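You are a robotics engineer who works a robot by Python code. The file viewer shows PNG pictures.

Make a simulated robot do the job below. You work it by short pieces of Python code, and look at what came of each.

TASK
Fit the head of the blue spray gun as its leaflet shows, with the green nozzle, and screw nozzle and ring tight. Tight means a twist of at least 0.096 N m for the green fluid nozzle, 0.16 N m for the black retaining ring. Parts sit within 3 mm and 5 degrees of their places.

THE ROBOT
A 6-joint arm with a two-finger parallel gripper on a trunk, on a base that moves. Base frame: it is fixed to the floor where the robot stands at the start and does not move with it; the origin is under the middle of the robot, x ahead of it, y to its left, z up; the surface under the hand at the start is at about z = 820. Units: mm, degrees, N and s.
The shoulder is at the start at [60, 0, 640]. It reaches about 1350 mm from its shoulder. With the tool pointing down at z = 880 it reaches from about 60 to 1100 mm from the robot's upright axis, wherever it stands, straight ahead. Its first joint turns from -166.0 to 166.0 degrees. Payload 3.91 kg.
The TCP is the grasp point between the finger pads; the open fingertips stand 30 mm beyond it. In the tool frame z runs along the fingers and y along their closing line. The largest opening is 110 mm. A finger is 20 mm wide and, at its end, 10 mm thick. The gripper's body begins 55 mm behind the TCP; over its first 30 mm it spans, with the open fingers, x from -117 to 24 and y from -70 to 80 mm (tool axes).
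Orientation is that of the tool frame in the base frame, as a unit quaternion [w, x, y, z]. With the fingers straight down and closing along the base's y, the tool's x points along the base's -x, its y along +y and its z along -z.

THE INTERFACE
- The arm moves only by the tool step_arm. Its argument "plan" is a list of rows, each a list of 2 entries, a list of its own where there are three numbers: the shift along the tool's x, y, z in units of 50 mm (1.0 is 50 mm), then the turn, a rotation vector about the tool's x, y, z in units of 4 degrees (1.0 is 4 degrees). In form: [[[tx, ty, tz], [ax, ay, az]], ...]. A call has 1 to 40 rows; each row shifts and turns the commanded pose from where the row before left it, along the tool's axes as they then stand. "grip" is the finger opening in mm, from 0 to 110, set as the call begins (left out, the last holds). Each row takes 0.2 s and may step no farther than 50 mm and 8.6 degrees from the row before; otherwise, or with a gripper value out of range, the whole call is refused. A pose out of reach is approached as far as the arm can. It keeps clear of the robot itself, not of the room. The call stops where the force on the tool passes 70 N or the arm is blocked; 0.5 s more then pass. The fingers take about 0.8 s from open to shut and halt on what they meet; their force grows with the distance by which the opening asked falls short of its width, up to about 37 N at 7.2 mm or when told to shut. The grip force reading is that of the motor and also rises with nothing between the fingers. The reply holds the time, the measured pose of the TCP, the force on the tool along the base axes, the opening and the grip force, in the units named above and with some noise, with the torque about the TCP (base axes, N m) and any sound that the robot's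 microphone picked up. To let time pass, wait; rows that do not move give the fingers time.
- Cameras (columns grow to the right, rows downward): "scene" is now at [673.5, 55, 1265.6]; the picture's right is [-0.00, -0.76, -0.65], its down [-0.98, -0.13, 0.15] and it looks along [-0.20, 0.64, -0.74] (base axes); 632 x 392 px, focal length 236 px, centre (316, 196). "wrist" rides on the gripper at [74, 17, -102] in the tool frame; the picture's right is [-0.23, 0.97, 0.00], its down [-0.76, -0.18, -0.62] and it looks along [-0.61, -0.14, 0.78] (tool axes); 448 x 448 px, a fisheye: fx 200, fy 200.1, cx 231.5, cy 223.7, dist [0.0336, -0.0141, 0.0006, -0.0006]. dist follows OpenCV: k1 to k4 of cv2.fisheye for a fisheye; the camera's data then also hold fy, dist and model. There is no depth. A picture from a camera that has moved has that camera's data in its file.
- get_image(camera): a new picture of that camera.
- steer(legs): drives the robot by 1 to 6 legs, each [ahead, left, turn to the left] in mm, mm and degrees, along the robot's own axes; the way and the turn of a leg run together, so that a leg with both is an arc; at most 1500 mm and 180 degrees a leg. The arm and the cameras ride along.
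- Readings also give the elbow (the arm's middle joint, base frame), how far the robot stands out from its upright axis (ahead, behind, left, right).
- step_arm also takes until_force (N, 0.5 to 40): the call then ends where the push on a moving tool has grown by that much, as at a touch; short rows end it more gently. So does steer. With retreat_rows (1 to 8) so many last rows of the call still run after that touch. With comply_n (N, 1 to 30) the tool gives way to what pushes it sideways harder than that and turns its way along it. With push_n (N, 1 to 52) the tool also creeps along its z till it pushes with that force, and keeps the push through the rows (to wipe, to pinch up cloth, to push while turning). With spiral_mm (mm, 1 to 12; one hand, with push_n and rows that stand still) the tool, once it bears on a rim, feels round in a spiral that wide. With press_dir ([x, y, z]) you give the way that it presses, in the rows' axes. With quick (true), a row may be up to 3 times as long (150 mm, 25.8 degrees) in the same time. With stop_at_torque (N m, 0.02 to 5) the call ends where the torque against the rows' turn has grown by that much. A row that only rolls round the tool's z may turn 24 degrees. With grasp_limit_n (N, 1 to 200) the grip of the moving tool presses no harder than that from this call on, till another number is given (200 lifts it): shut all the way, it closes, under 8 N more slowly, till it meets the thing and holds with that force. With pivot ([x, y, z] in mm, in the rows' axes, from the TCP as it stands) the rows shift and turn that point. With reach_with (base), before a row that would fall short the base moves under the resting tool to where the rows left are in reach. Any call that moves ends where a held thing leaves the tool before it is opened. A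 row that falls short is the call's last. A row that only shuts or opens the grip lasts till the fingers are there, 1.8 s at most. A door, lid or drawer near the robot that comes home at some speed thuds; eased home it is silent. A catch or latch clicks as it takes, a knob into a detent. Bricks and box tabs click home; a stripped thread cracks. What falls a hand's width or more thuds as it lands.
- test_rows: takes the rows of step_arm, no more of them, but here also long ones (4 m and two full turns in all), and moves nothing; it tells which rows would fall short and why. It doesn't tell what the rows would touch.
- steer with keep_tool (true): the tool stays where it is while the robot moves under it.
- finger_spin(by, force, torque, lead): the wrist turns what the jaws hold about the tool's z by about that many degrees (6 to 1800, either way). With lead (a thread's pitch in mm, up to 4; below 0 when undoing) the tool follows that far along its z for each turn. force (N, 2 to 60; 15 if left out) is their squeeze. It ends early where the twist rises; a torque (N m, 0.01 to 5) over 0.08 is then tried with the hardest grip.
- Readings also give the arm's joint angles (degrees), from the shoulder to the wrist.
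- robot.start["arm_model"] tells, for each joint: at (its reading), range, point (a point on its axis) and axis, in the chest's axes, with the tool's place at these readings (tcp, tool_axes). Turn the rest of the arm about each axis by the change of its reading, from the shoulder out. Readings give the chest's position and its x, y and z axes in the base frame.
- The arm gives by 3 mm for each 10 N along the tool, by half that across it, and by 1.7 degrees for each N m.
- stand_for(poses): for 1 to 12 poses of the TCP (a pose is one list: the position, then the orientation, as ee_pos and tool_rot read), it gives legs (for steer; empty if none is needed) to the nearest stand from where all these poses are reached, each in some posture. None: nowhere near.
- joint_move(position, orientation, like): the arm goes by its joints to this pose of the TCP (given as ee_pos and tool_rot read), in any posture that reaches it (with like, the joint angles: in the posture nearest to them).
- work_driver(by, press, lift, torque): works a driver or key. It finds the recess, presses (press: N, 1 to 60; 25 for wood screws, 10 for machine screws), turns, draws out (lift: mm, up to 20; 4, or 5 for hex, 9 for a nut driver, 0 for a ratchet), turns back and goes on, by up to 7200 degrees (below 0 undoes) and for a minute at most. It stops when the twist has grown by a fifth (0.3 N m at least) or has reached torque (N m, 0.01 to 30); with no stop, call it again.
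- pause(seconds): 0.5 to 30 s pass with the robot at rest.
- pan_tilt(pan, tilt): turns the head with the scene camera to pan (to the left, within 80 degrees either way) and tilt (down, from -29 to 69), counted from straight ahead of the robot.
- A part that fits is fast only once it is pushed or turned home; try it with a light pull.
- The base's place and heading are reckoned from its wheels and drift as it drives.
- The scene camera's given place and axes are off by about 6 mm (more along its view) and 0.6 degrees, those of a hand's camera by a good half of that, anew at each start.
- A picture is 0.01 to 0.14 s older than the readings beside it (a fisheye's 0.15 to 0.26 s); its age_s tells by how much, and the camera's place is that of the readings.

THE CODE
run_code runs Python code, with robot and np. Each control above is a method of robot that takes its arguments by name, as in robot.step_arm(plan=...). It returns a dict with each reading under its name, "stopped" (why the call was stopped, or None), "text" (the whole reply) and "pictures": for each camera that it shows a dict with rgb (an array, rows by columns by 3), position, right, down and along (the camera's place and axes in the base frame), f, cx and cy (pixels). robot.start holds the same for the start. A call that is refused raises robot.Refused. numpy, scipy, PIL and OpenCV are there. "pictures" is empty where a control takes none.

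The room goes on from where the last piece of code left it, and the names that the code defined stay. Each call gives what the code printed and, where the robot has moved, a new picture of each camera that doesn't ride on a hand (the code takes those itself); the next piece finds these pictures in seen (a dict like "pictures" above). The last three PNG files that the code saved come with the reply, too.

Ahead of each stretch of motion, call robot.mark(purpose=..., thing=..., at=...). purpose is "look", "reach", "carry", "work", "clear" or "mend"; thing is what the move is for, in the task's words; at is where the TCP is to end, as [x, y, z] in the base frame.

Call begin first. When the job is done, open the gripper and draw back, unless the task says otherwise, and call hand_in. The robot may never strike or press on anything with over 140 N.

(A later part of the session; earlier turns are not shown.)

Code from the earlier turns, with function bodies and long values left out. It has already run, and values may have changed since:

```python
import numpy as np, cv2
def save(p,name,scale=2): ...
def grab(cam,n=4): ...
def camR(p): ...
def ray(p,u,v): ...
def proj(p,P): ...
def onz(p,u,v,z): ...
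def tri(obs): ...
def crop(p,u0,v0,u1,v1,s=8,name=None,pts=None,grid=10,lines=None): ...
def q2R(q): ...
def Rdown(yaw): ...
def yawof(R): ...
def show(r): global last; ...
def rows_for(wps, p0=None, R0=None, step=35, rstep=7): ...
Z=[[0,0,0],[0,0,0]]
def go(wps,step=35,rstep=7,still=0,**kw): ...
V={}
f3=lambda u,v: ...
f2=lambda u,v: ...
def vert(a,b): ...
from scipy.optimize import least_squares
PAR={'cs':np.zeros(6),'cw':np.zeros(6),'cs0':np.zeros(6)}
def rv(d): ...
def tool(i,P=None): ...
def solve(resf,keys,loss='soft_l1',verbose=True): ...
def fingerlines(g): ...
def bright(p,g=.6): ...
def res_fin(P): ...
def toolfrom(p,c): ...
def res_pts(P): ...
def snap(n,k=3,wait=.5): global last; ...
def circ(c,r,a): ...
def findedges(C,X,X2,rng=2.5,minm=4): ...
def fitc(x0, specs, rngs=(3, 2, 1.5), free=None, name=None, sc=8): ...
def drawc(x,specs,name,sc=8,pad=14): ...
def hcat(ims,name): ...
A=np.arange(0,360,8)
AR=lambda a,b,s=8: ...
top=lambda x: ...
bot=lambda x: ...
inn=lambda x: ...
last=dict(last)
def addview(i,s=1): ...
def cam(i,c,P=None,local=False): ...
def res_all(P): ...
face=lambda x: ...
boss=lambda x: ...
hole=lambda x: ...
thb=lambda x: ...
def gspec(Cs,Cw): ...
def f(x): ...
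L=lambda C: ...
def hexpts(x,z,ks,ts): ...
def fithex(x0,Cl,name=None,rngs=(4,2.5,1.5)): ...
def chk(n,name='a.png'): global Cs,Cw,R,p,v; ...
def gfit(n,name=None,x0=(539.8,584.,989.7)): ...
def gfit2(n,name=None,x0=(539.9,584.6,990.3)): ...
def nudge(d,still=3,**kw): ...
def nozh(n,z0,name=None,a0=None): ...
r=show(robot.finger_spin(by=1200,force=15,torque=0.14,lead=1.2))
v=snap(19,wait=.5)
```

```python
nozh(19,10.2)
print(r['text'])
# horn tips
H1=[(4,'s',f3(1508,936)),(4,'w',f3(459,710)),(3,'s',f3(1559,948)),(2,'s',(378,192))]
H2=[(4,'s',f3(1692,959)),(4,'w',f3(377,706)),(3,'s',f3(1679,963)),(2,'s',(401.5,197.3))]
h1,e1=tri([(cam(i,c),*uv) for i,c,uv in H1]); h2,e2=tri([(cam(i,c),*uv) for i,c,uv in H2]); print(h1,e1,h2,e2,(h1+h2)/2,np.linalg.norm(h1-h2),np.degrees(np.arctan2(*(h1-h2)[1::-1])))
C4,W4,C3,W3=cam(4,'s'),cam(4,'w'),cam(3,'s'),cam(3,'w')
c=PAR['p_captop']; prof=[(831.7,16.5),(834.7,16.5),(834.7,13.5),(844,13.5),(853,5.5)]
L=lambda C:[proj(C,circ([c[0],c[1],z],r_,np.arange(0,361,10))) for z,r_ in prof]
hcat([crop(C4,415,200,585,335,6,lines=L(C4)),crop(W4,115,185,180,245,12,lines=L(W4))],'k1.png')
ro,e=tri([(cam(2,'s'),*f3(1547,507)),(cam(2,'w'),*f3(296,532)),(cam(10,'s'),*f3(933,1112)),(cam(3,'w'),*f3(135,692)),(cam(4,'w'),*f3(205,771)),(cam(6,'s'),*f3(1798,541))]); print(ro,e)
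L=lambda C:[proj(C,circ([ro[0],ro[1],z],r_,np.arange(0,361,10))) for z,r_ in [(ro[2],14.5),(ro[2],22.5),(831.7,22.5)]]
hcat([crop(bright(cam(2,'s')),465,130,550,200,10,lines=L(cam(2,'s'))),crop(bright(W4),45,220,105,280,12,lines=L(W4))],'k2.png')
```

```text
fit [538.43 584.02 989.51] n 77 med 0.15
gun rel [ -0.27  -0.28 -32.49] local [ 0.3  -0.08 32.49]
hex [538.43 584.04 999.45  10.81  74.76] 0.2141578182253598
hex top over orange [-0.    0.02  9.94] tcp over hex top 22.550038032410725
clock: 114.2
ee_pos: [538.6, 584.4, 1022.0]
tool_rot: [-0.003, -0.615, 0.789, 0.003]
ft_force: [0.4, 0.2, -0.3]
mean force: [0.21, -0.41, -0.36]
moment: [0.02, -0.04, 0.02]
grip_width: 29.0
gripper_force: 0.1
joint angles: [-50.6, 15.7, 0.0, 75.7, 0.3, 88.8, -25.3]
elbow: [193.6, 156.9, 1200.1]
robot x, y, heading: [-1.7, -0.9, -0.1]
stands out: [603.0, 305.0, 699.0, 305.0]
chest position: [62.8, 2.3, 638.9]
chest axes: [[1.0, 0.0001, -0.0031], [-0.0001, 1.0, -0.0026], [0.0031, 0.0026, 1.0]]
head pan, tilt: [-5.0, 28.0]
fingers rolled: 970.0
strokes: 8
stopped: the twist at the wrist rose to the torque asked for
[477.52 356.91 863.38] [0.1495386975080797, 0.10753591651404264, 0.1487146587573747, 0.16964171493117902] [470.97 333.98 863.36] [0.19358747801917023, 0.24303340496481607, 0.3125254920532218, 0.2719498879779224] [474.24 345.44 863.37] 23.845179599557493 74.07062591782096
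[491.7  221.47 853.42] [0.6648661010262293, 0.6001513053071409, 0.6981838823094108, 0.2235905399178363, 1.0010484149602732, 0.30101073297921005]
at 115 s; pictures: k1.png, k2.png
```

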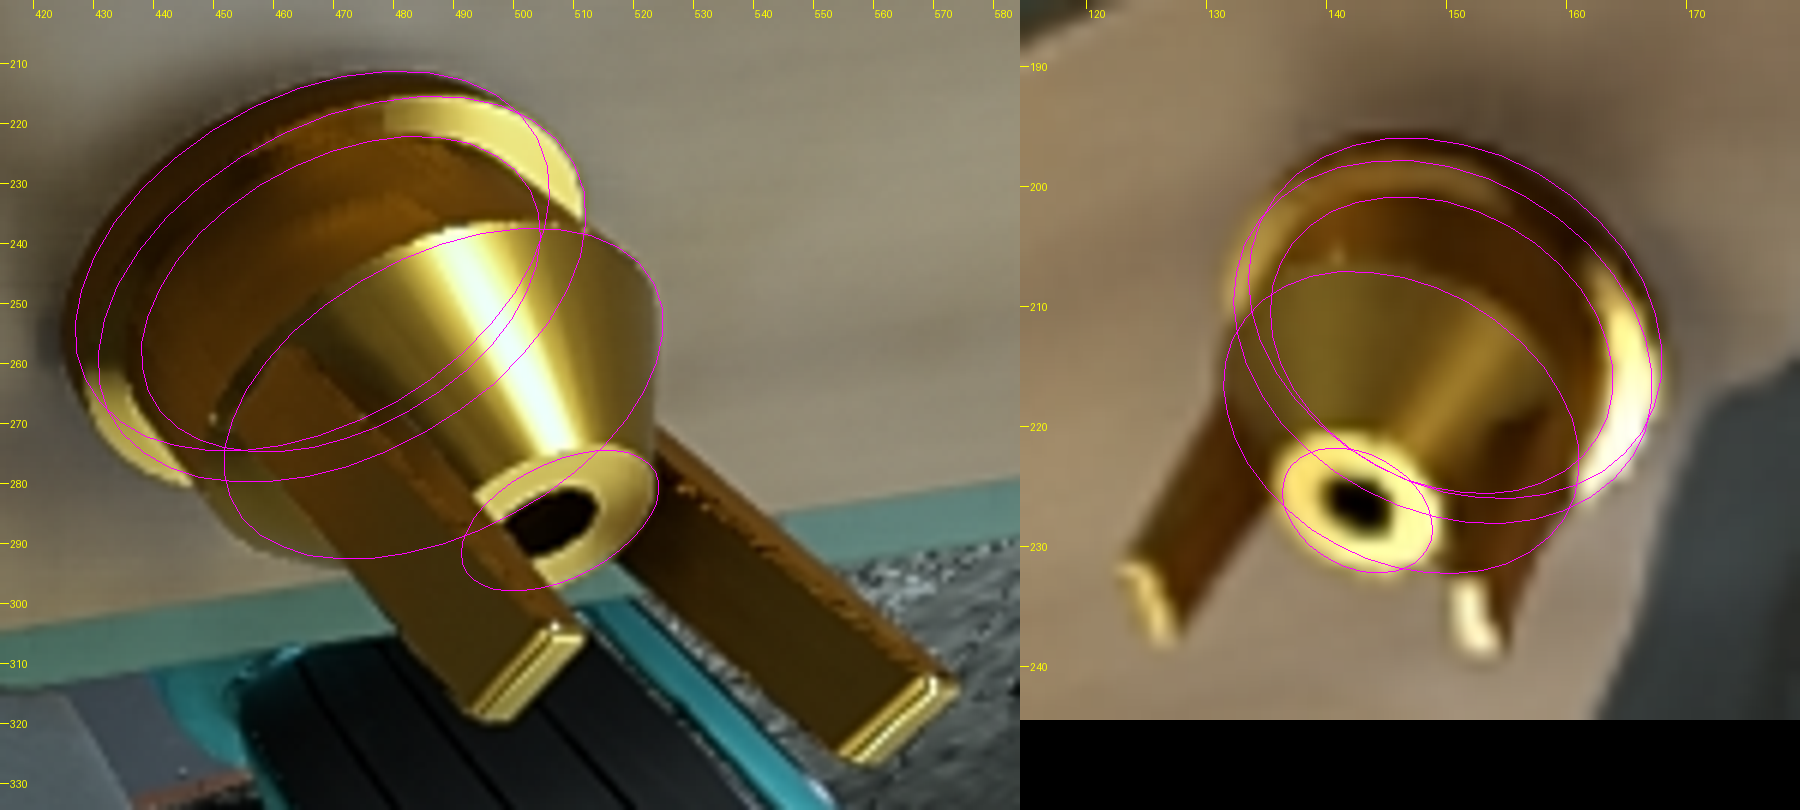

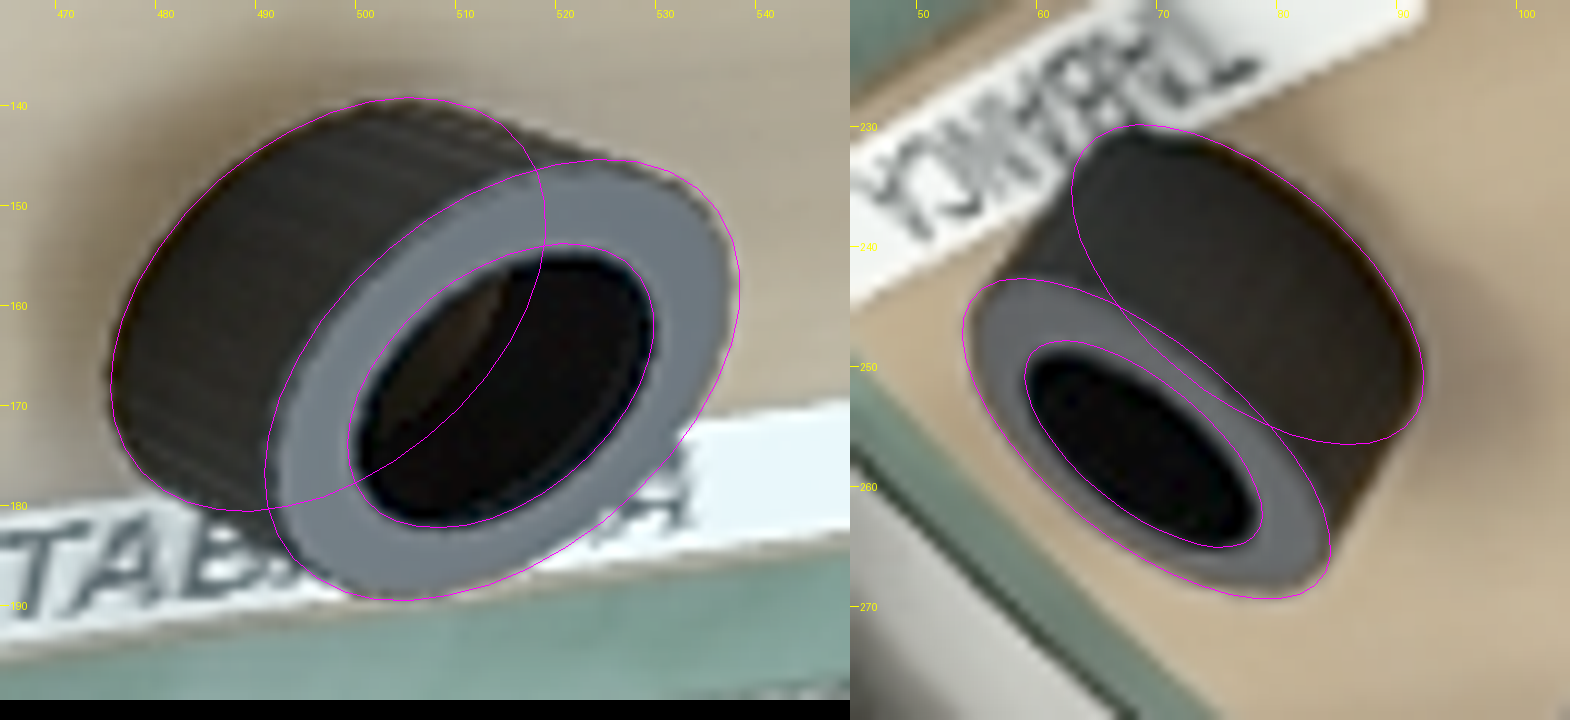

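```python
robot.mark(purpose='work',thing='green fluid nozzle',at=last['ee_pos'])
def mz(n=3):
    global last
    M=[]
    for _ in range(n): last=robot.pause(seconds=.5); M.append(last['moment'][2])
    print('Mz',M,np.mean(M),'yaw %.1f'%yawof(q2R(last['tool_rot'])),last['mean force']); return np.mean(M)
show(robot.step_arm(plan=[Z],grip=0,grasp_limit_n=200))
show(robot.step_arm(plan=[[[0,0,0],[0,0,.2]]]*4+[Z]*2,stop_at_torque=0.16))
mz(3)
```

```text
t 115.3 pos [538.9, 583.9, 1021.6] yaw 75.9 zax [-0.01  0.01 -1.  ] F [3.6, 2.2, -0.7] M [-0.04, -0.01, -0.04] w 17.5 gf 37.6 stop None
   mean force: [1.38, 1.3, 0.32]
   joint angles: [-50.5, 15.5, 0.0, 76.0, 0.5, 88.3, -25.4]
   joints allow a turn about the tool's z of: [190.0, -140.0]
t 116.5 pos [538.9, 583.9, 1021.6] yaw 74.1 zax [-0.01  0.   -1.  ] F [0.4, 0.0, 0.0] M [-0.08, -0.03, -0.14] w 17.5 gf 37.0 stop stopped in row 4: the torque grew by the amount asked; the commanded pose is now the measured one
   joint angles: [-50.6, 15.6, 0.0, 75.9, 0.4, 88.5, -23.4]
   joints allow a turn about the tool's z of: [190.0, -140.0]
   stopped in row 4: the torque grew by the amount asked; the commanded pose is now the measured one
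Mz [-0.17, -0.18, -0.16] -0.17 yaw 74.1 [1.0, -1.68, 0.11]
at 118 s; pictures: scene
```

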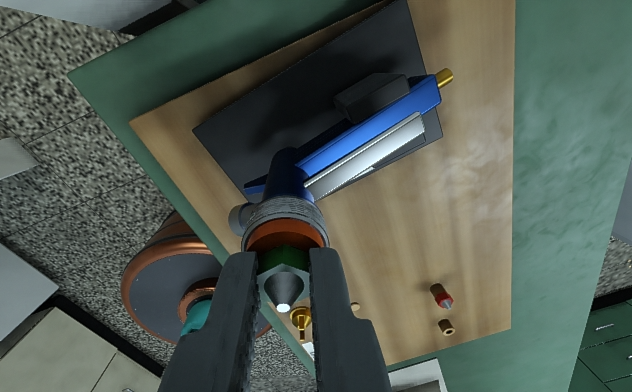

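```python
robot.mark(purpose='clear',thing='green fluid nozzle',at=[539,584,1055])
show(robot.step_arm(plan=[Z],grip=44))
v=snap(20,wait=0); nozh(20,10,'a.png',a0=74)
```

```text
t 118.8 pos [540.3, 583.3, 1022.4] yaw 74.5 zax [-0.01  0.01 -1.  ] F [0.1, 0.5, -0.5] M [0.0, 0.0, 0.01] w 44.7 gf 0.0 stop None
   mean force: [0.21, -0.4, -0.12]
   joint angles: [-50.5, 15.4, 0.0, 76.2, 0.6, 88.0, -24.1]
   joints allow a turn about the tool's z of: [190.0, -140.0]
snap 20 [ 540.3  583.3 1022.4] yaw 74.48 [-5.67 10.77] ds [-1.01  0.5   0.02] dw [-1.97 -0.19 -0.18] F [0.21, -0.4, -0.12] w 44.7
fit [539.78 583.48 989.99] n 73 med 0.13
gun rel [ -0.52   0.18 -32.41] local [ 0.25  0.28 32.41]
hex [ 539.77  583.47 1000.04   10.82   73.72] 0.13273981343453523
hex top over orange [-0.02 -0.01 10.05] tcp over hex top 22.361244583360303
at 119 s; pictures: scene, a.png
```

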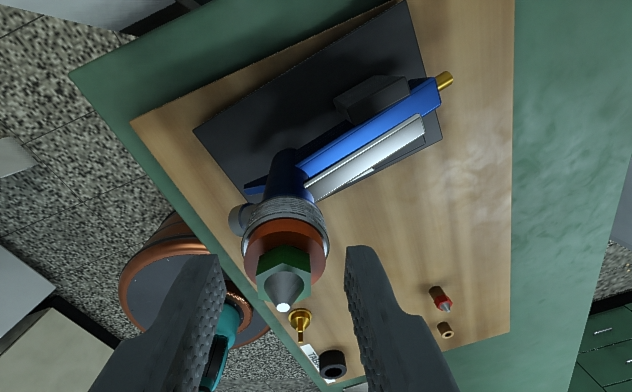

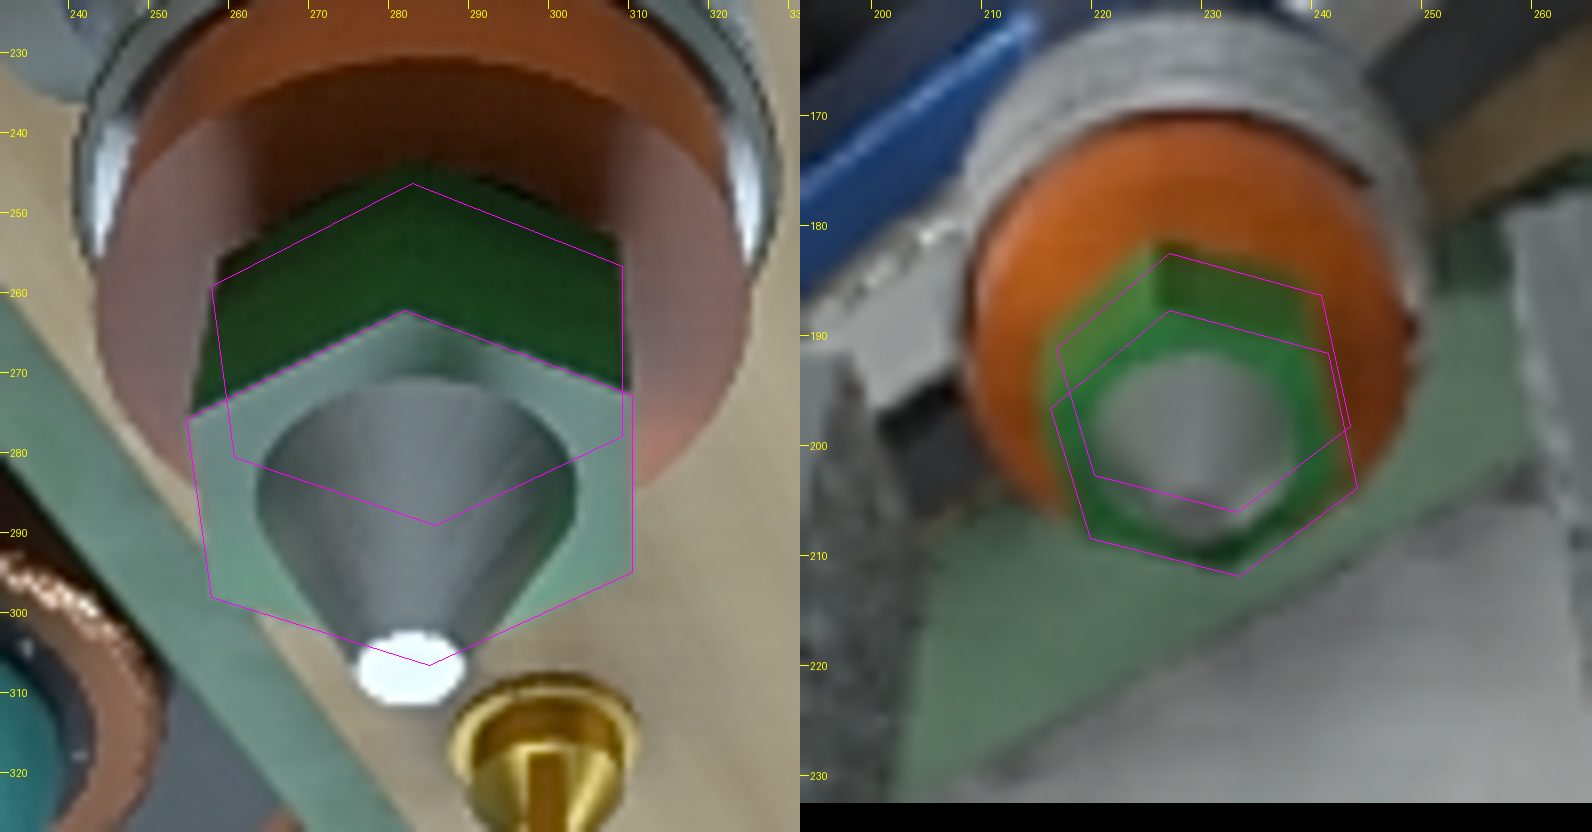

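```python
robot.mark(purpose='reach',thing='brass air cap',at=[474.3,345.2,866.5])
go([([540,583.5,1052],74.1),([530,545,1060],74.1),([500,440,1040],74.1),([480,365,975],74.1),([474.3,345.2,930],74.1),([474.3,345.2,908],74.1)],step=30)
v=snap(21); Cs,Cw=cam(21,'s'),cam(21,'w'); p,R=tool(21)
hcat([crop(v['s'],220,170,350,320,7),crop(v['w'],195,150,270,225,12)],'a.png')
```

```text
t 121.8 pos [474.8, 343.8, 909.5] yaw 74.0 zax [-0.   -0.01 -1.  ] F [0.6, 0.8, 0.2] M [0.0, -0.02, 0.02] w 44.7 gf 0.1 stop None
   joint angles: [-39.9, -4.4, 0.0, 111.7, -0.2, 72.8, -34.1]
   joints allow a turn about the tool's z of: [200.0, -130.0]
snap 21 [474.8 343.8 909.5] yaw 73.99 [ 2.01 -5.99] ds [-1.13  0.64  0.01] dw [-0.78  1.57 -0.78] F [-0.02, 0.17, -0.4] w 44.7
at 122 s; pictures: scene, a.png
```

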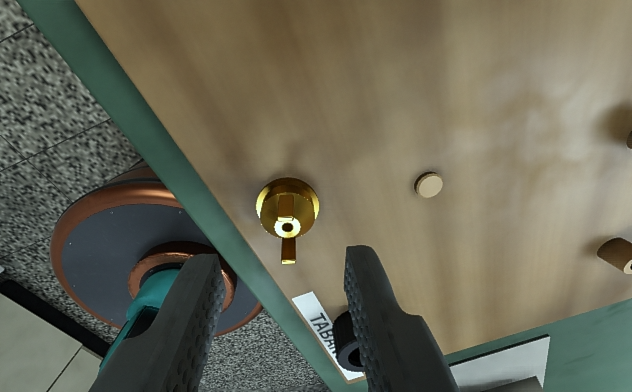

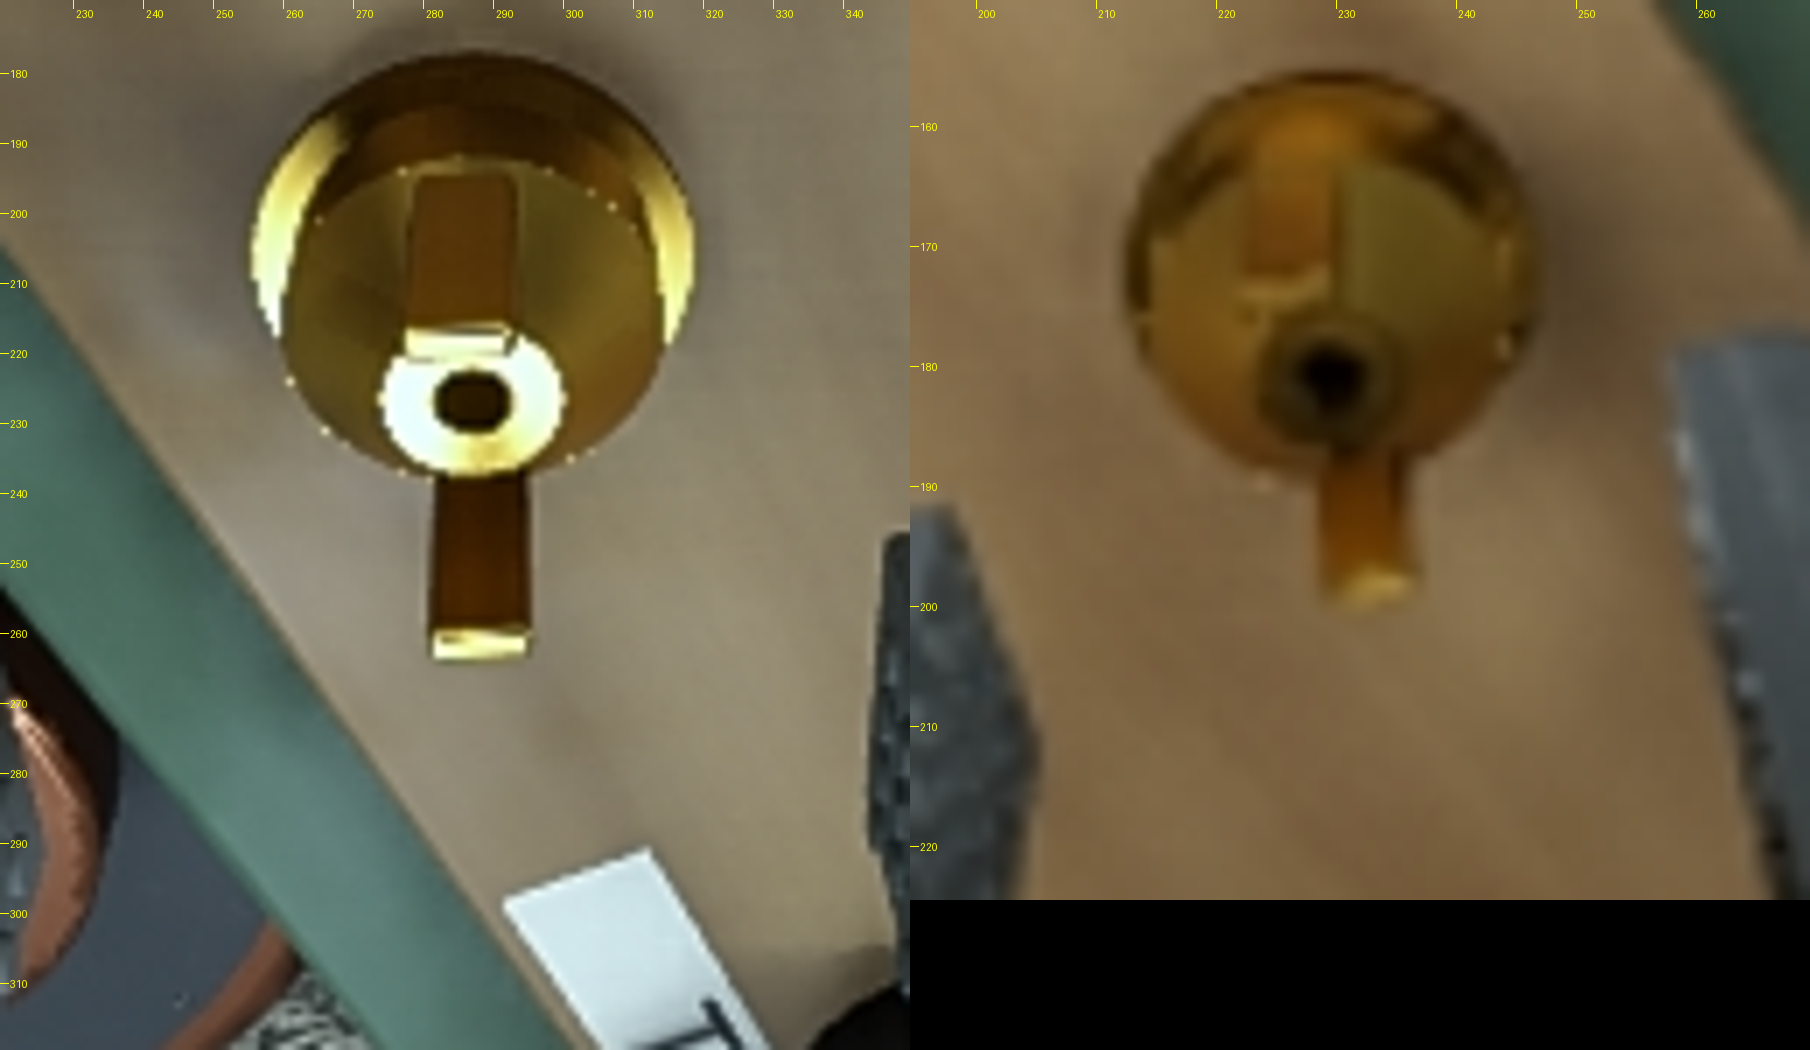

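```python
ct=tri([(Cs,287,226.8),(Cw,229.6,180.7)]); print(ct); ct=ct[0]
go([([ct[0],ct[1],890],74.1),([ct[0],ct[1],867],74.1)],step=14,grip=40)
v=snap(22); Cs,Cw=cam(22,'s'),cam(22,'w'); p,R=tool(22)
def capfit(n,x0,name=None,rngs=(3,2,1.5)):
    Cs,Cw=cam(n,'s'),cam(n,'w'); p,R=tool(n); y=yawof(R)
    h=lambda x:(x[:3],x[3]); t=lambda x:(x[:3],x[4]); fb=lambda x:([x[0],x[1],x[2]-x[5]],16.7)
    x=fitc(list(x0[:3])+[2.4,5.7,21.3],[(Cs,h,A),(Cw,h,A),(Cs,t,y+AR(60,300)),(Cs,fb,y+AR(-50,50)),(Cw,fb,y+AR(130,220))],name=name,rngs=rngs); print('cap rel',x[:3]-p,'local',R.T@(x[:3]-p)); return x
xc=capfit(22,ct,'a.png')
```

```text
(array([475.44, 343.91, 852.86]), [0.19140234699734796, 0.19140234699738107])
t 123.8 pos [475.2, 345.3, 865.8] yaw 74.0 zax [ 0.  0. -1.] F [-0.7, -0.2, 0.0] M [0.02, 0.0, 0.0] w 40.3 gf 0.1 stop None
   joint angles: [-39.8, -3.3, 0.0, 115.2, 0.0, 67.9, -34.2]
   joints allow a turn about the tool's z of: [200.0, -130.0]
snap 22 [474.7 345.5 865.7] yaw 73.99 [0.39 2.8 ] ds [-0.6   0.06  1.1 ] dw [-0.98 -0.28  1.19] F [-0.03, -0.23, 0.11] w 40.3
fit [474.76 345.01 851.87   2.94   5.99  20.77] n 114 med 0.21
cap rel [  0.06  -0.49 -13.83] local [ 0.49 -0.2  13.82]
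at 124 s; pictures: scene, a.png
```

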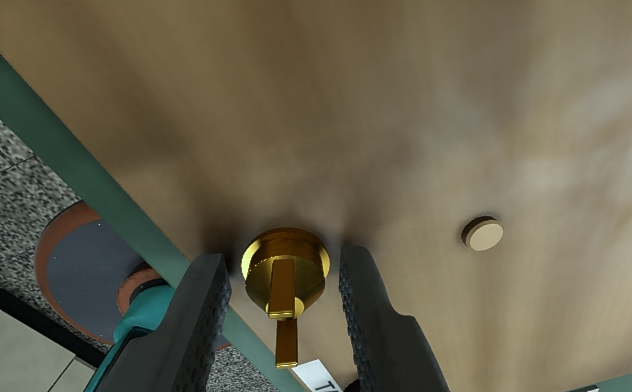

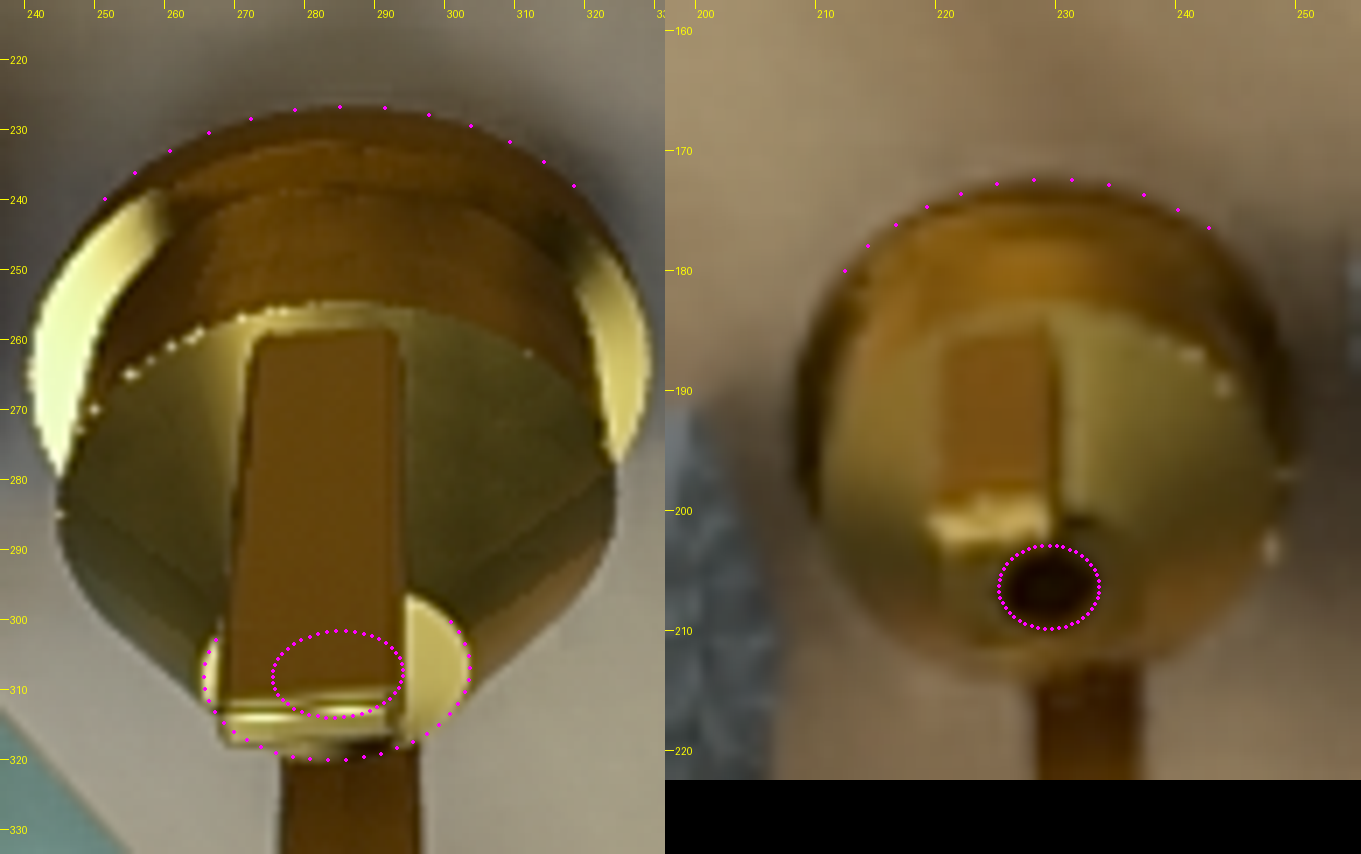

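```python
show(robot.step_arm(plan=[Z],grip=0,grasp_limit_n=15))
assert 23<last['grip_width']<29
robot.mark(purpose='carry',thing='brass air cap',at=[540,584.4,1024.7])
go([([474.7,345.3,900],74),([482,380,985],57),([503,460,1060],37),([528,545,1075],18),([540.3,584.4,1063],12.4)],step=30)
v=snap(23); Cs,Cw=cam(23,'s'),cam(23,'w'); p,R=tool(23)
hcat([crop(v['s'],220,150,350,380,5),crop(v['w'],195,140,270,245,11)],'a.png')
```

```text
t 125.8 pos [475.1, 345.7, 865.8] yaw 74.0 zax [-0.  0. -1.] F [-1.2, 0.3, 1.7] M [0.01, -0.02, 0.01] w 27.7 gf 14.2 stop None
   mean force: [-0.09, -0.26, 0.09]
   joint angles: [-39.8, -3.2, 0.0, 115.1, 0.0, 68.1, -34.2]
   joints allow a turn about the tool's z of: [200.0, -130.0]
t 129.0 pos [540.3, 585.0, 1062.7] yaw 12.6 zax [ 0.  0. -1.] F [0.2, -0.4, 0.7] M [-0.03, 0.0, -0.02] w 27.7 gf 14.2 stop None
   joint angles: [-50.7, 15.8, 0.0, 71.3, -0.1, 92.7, 38.1]
   joints allow a turn about the tool's z of: [130.0, -210.0]
snap 23 [ 540.3  584.8 1063. ] yaw 12.63 [0. 0.] ds [-1.4  -0.17  0.43] dw [-1.15 -0.1  -0.39] F [-0.03, -0.28, -0.91] w 27.7
at 129 s; pictures: scene, a.png
```

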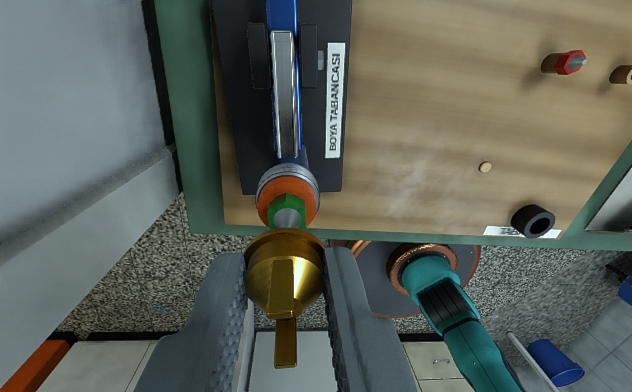

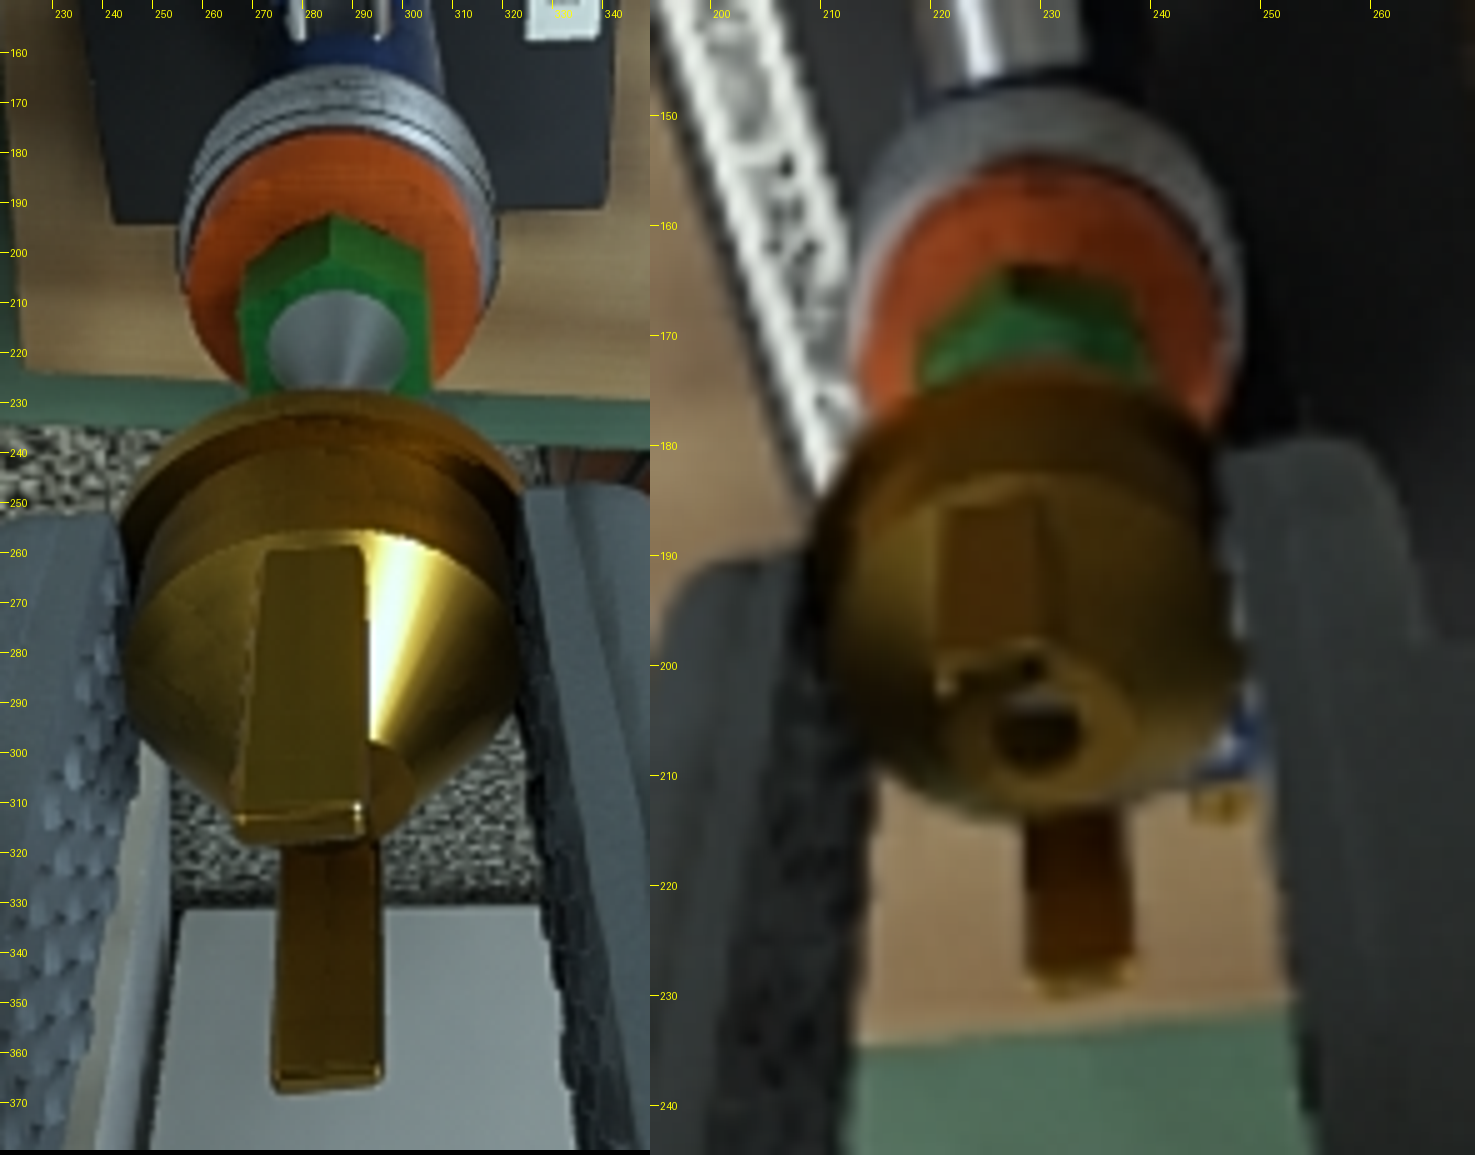

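```python
a=onz(Cs,279.3,314.7,p[2]-3.2); b=onz(Cs,284.9,365.3,p[2]-3.2); print(a-p,b-p,np.degrees(np.arctan2(*(a-b)[1::-1])))
def gundir(n):
    Cs=cam(n,'s'); out=[]
    for k1,k2 in (('lab1','lab3'),('lab2','lab4')):
        t=np.linspace(.05,.95,40)[:,None]; X=PAR['p_'+k1]*(1-t)+PAR['p_'+k2]*t
        e,nn,ok=findedges(Cs,X,X+(PAR['p_'+k2]-PAR['p_'+k1])*.01,2.); Q=np.array([onz(Cs,*uv,843.9) for uv in e[ok]])
        s=least_squares(lambda x:Q[:,1]-x[0]-x[1]*(Q[:,0]-580),[Q[:,1].mean(),.22],loss='cauchy',f_scale=.2); out.append(np.degrees(np.arctan(s.x[1])))
    return out
print(gundir(23),gundir(6),gundir(13))
g=gfit2(23,'c1.png'); xc=capfit(23,p+R@[.6,0,13.7],'c2.png',rngs=(1.5,1.25))
```

```text
[10.84  2.64 -3.2 ] [-12.12  -2.48  -3.2 ] 12.58740511834941
[np.float64(12.493277013961375), np.float64(12.583930239769904)] [np.float64(12.421514943453532), np.float64(12.344853718482165)] [np.float64(12.536253086135329), np.float64(12.420076630025896)]
fit [540.53 584.71 989.88] n 69 med 0.15
gun rel [  0.23  -0.09 -73.12] local [-0.2  -0.14 73.12]
fit [ 539.77  584.7  1049.35    2.84    5.85   20.79] n 111 med 0.2
cap rel [ -0.53  -0.1  -13.65] local [ 0.54  0.02 13.65]
at 129 s; pictures: c1.png, c2.png
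```

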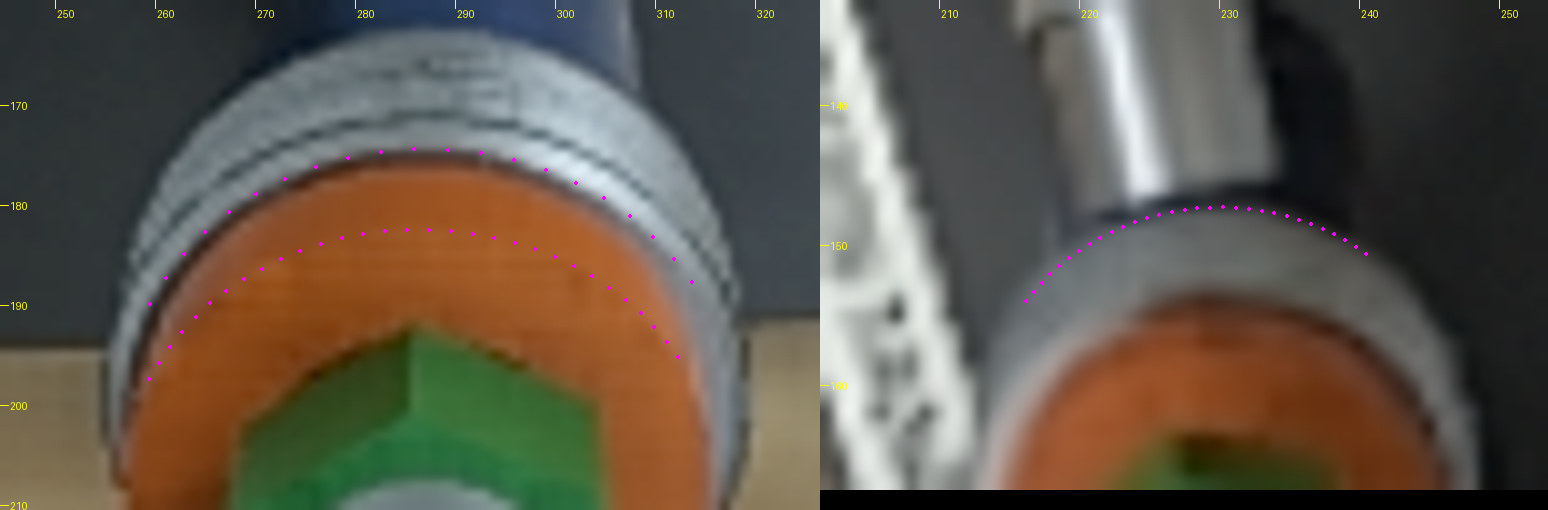

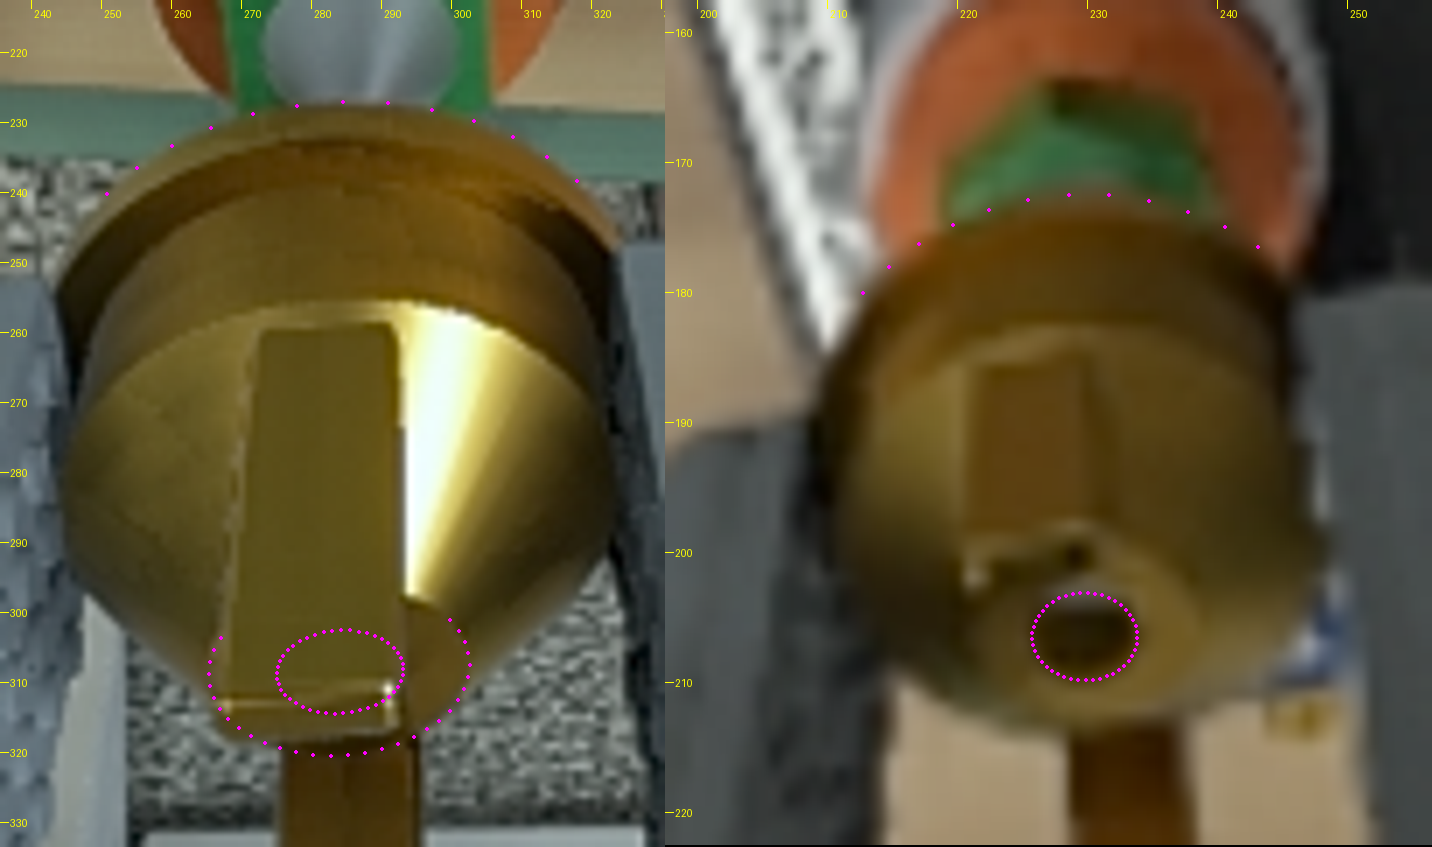

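```python
go([([541.0,584.8,1050],12.6),([541.0,584.8,1039.5],12.6)],step=8,until_force=4)
v=snap(24); g=gfit2(24,'a.png')
```

```text
t 131.1 pos [540.1, 584.0, 1040.4] yaw 12.6 zax [ 0.  0. -1.] F [-0.9, 1.1, 0.0] M [0.01, 0.0, 0.01] w 27.7 gf 14.0 stop None
   joint angles: [-50.7, 15.6, 0.0, 74.0, -0.1, 90.1, 38.1]
   joints allow a turn about the tool's z of: [130.0, -210.0]
snap 24 [ 540.   584.  1040.3] yaw 12.63 [0. 0.] ds [-0.5   0.93  0.22] dw [-2.4   1.18 -0.65] F [0.64, -0.15, 0.04] w 27.7
fit [539.85 583.67 990.36] n 78 med 0.13
gun rel [ -0.15  -0.33 -49.94] local [ 0.21 -0.29 49.94]
at 132 s; pictures: scene, a.png
```

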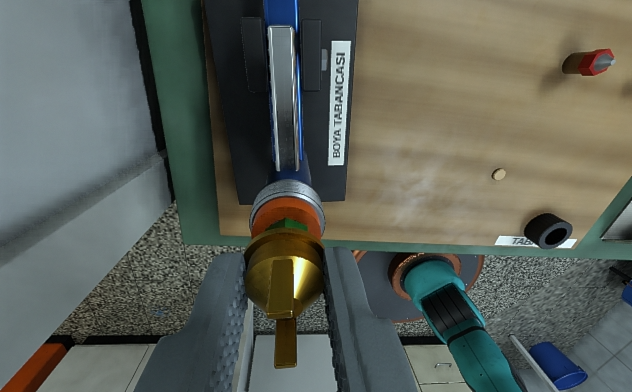

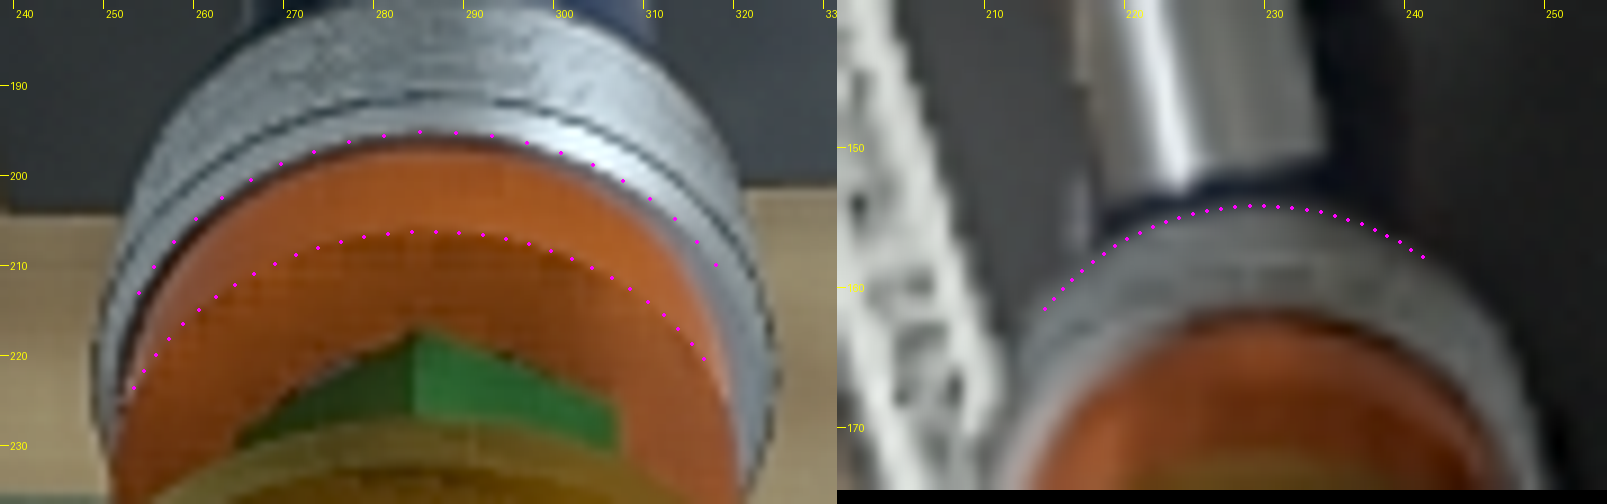

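```python
go([([540.35,583.8,1037],12.6),([540.35,583.8,1023.6],12.6)],step=2.2,until_force=5)
v=snap(25); hcat([crop(v['s'],220,180,350,380,5),crop(v['w'],195,150,270,245,11)],'a.png')
def gfit3(n,name=None,x0=(539.9,584.2,990.2)):
    Cs,Cw=cam(n,'s'),cam(n,'w'); p,R=tool(n); y=yawof(R)
    fc=lambda x:(x[:3]-[0,0,8],17.1); tb=lambda x:(x[:3]-[0,0,24.2],17.9)
    x=fitc(x0,[(Cs,fc,y+AR(-60,60,4)),(Cw,tb,y+AR(130,220,3))],name=name,rngs=(2.5,1.5,1)); print('gun rel',x[:3]-p,'local',R.T@(x[:3]-p)); return x
g=gfit3(25); p,R=tool(25); xc=capfit(25,p+R@[.6,0,13.7],rngs=(1.5,1.25))
```

```text
t 133.7 pos [541.0, 584.5, 1024.8] yaw 12.6 zax [ 0.  0. -1.] F [0.7, -1.3, 3.5] M [-0.06, 0.01, 0.01] w 27.7 gf 14.7 stop None
   joint angles: [-50.7, 15.5, 0.0, 75.7, -0.1, 88.4, 38.1]
   joints allow a turn about the tool's z of: [130.0, -210.0]
snap 25 [ 540.9  584.8 1024.8] yaw 12.63 [0. 0.] ds [-1.3   0.6   0.03] dw [-2.36 -0.73 -0.35] F [-0.1, -1.11, 3.44] w 27.7
fit [540.66 584.02 990.33] n 62 med 0.14
gun rel [ -0.24  -0.78 -34.47] local [ 0.41 -0.71 34.47]
fit [ 540.26  584.78 1010.93    2.9     5.98   20.68] n 99 med 0.18
cap rel [ -0.64  -0.02 -13.87] local [ 0.63  0.12 13.87]
at 134 s; pictures: scene, a.png
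```

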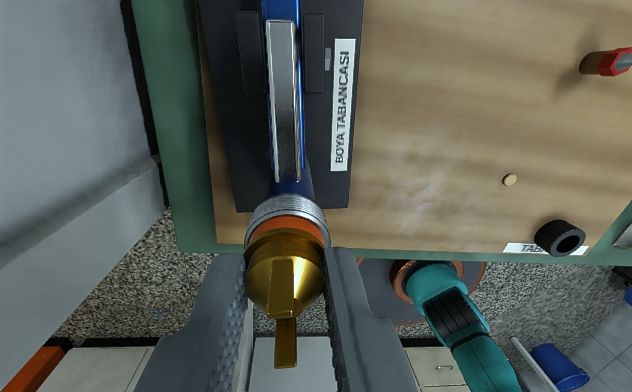

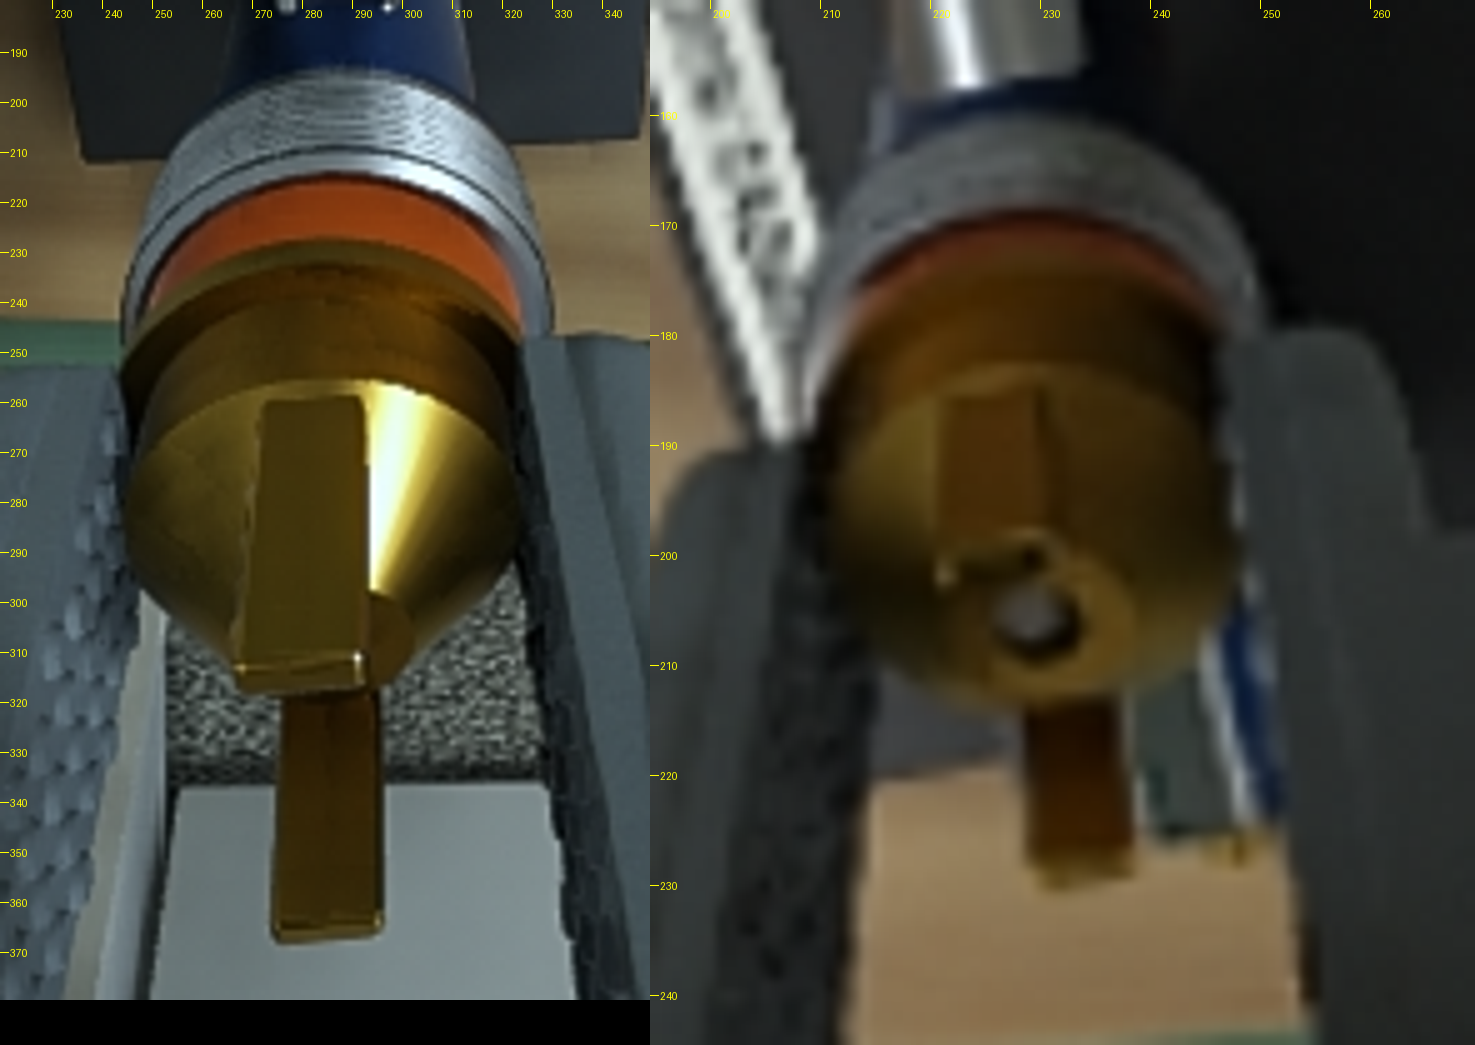

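```python
nudge([.2,-.7,1.2],still=1)
robot.mark(purpose='clear',thing='brass air cap',at=[540.5,584.2,1066])
show(robot.step_arm(plan=[Z],grip=58))
go([([540.5,584.2,1066],12.6)],step=20)
v=snap(26); hcat([crop(v['s'],230,150,350,310,6),crop(v['w'],195,140,270,225,11)],'a.png')
g=gfit3(26); xc=capfit(26,g+[0,0,20.7],'b.png',rngs=(2,1.25)); print(xc[:3]-g)
```

```text
t 134.6 pos [541.0, 584.9, 1024.8] yaw 12.6 zax [-0.  0. -1.] F [-1.6, -0.3, 1.1] M [-0.02, 0.02, 0.01] w 27.7 gf 14.8 stop None
   joint angles: [-50.7, 15.6, 0.0, 75.7, -0.1, 88.4, 38.1]
   joints allow a turn about the tool's z of: [130.0, -210.0]
t 135.5 pos [540.9, 584.3, 1024.3] yaw 12.6 zax [ 0.  0. -1.] F [-0.1, 1.1, 0.2] M [0.02, -0.02, -0.01] w 58.4 gf 0.1 stop None
   mean force: [-0.09, -0.01, 0.85]
   joint angles: [-50.7, 15.5, 0.0, 75.8, 0.0, 88.5, 38.1]
   joints allow a turn about the tool's z of: [130.0, -210.0]
t 136.7 pos [540.1, 582.6, 1066.0] yaw 12.6 zax [ 0.  0. -1.] F [-0.6, -0.4, 0.0] M [-0.04, -0.01, 0.0] w 58.4 gf 0.0 stop None
   joint angles: [-50.7, 15.9, 0.0, 70.8, -0.1, 93.0, 38.0]
   joints allow a turn about the tool's z of: [130.0, -210.0]
snap 26 [ 540.1  582.5 1065.9] yaw 12.63 [0. 0.] ds [-0.66  1.69  0.63] dw [-0.83  1.73  0.4 ] F [0.15, 0.21, -0.23] w 58.4
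fit [540.01 582.89 990.02] n 58 med 0.11
gun rel [ -0.09   0.39 -75.88] local [-0.    0.4  75.88]
fit [ 539.07  583.65 1010.31    2.66    5.95   21.62] n 122 med 0.2
cap rel [ -1.03   1.15 -55.59] local [ 0.76  1.35 55.59]
[-0.95  0.76 20.3 ]
at 137 s; pictures: scene, a.png, b.png
```

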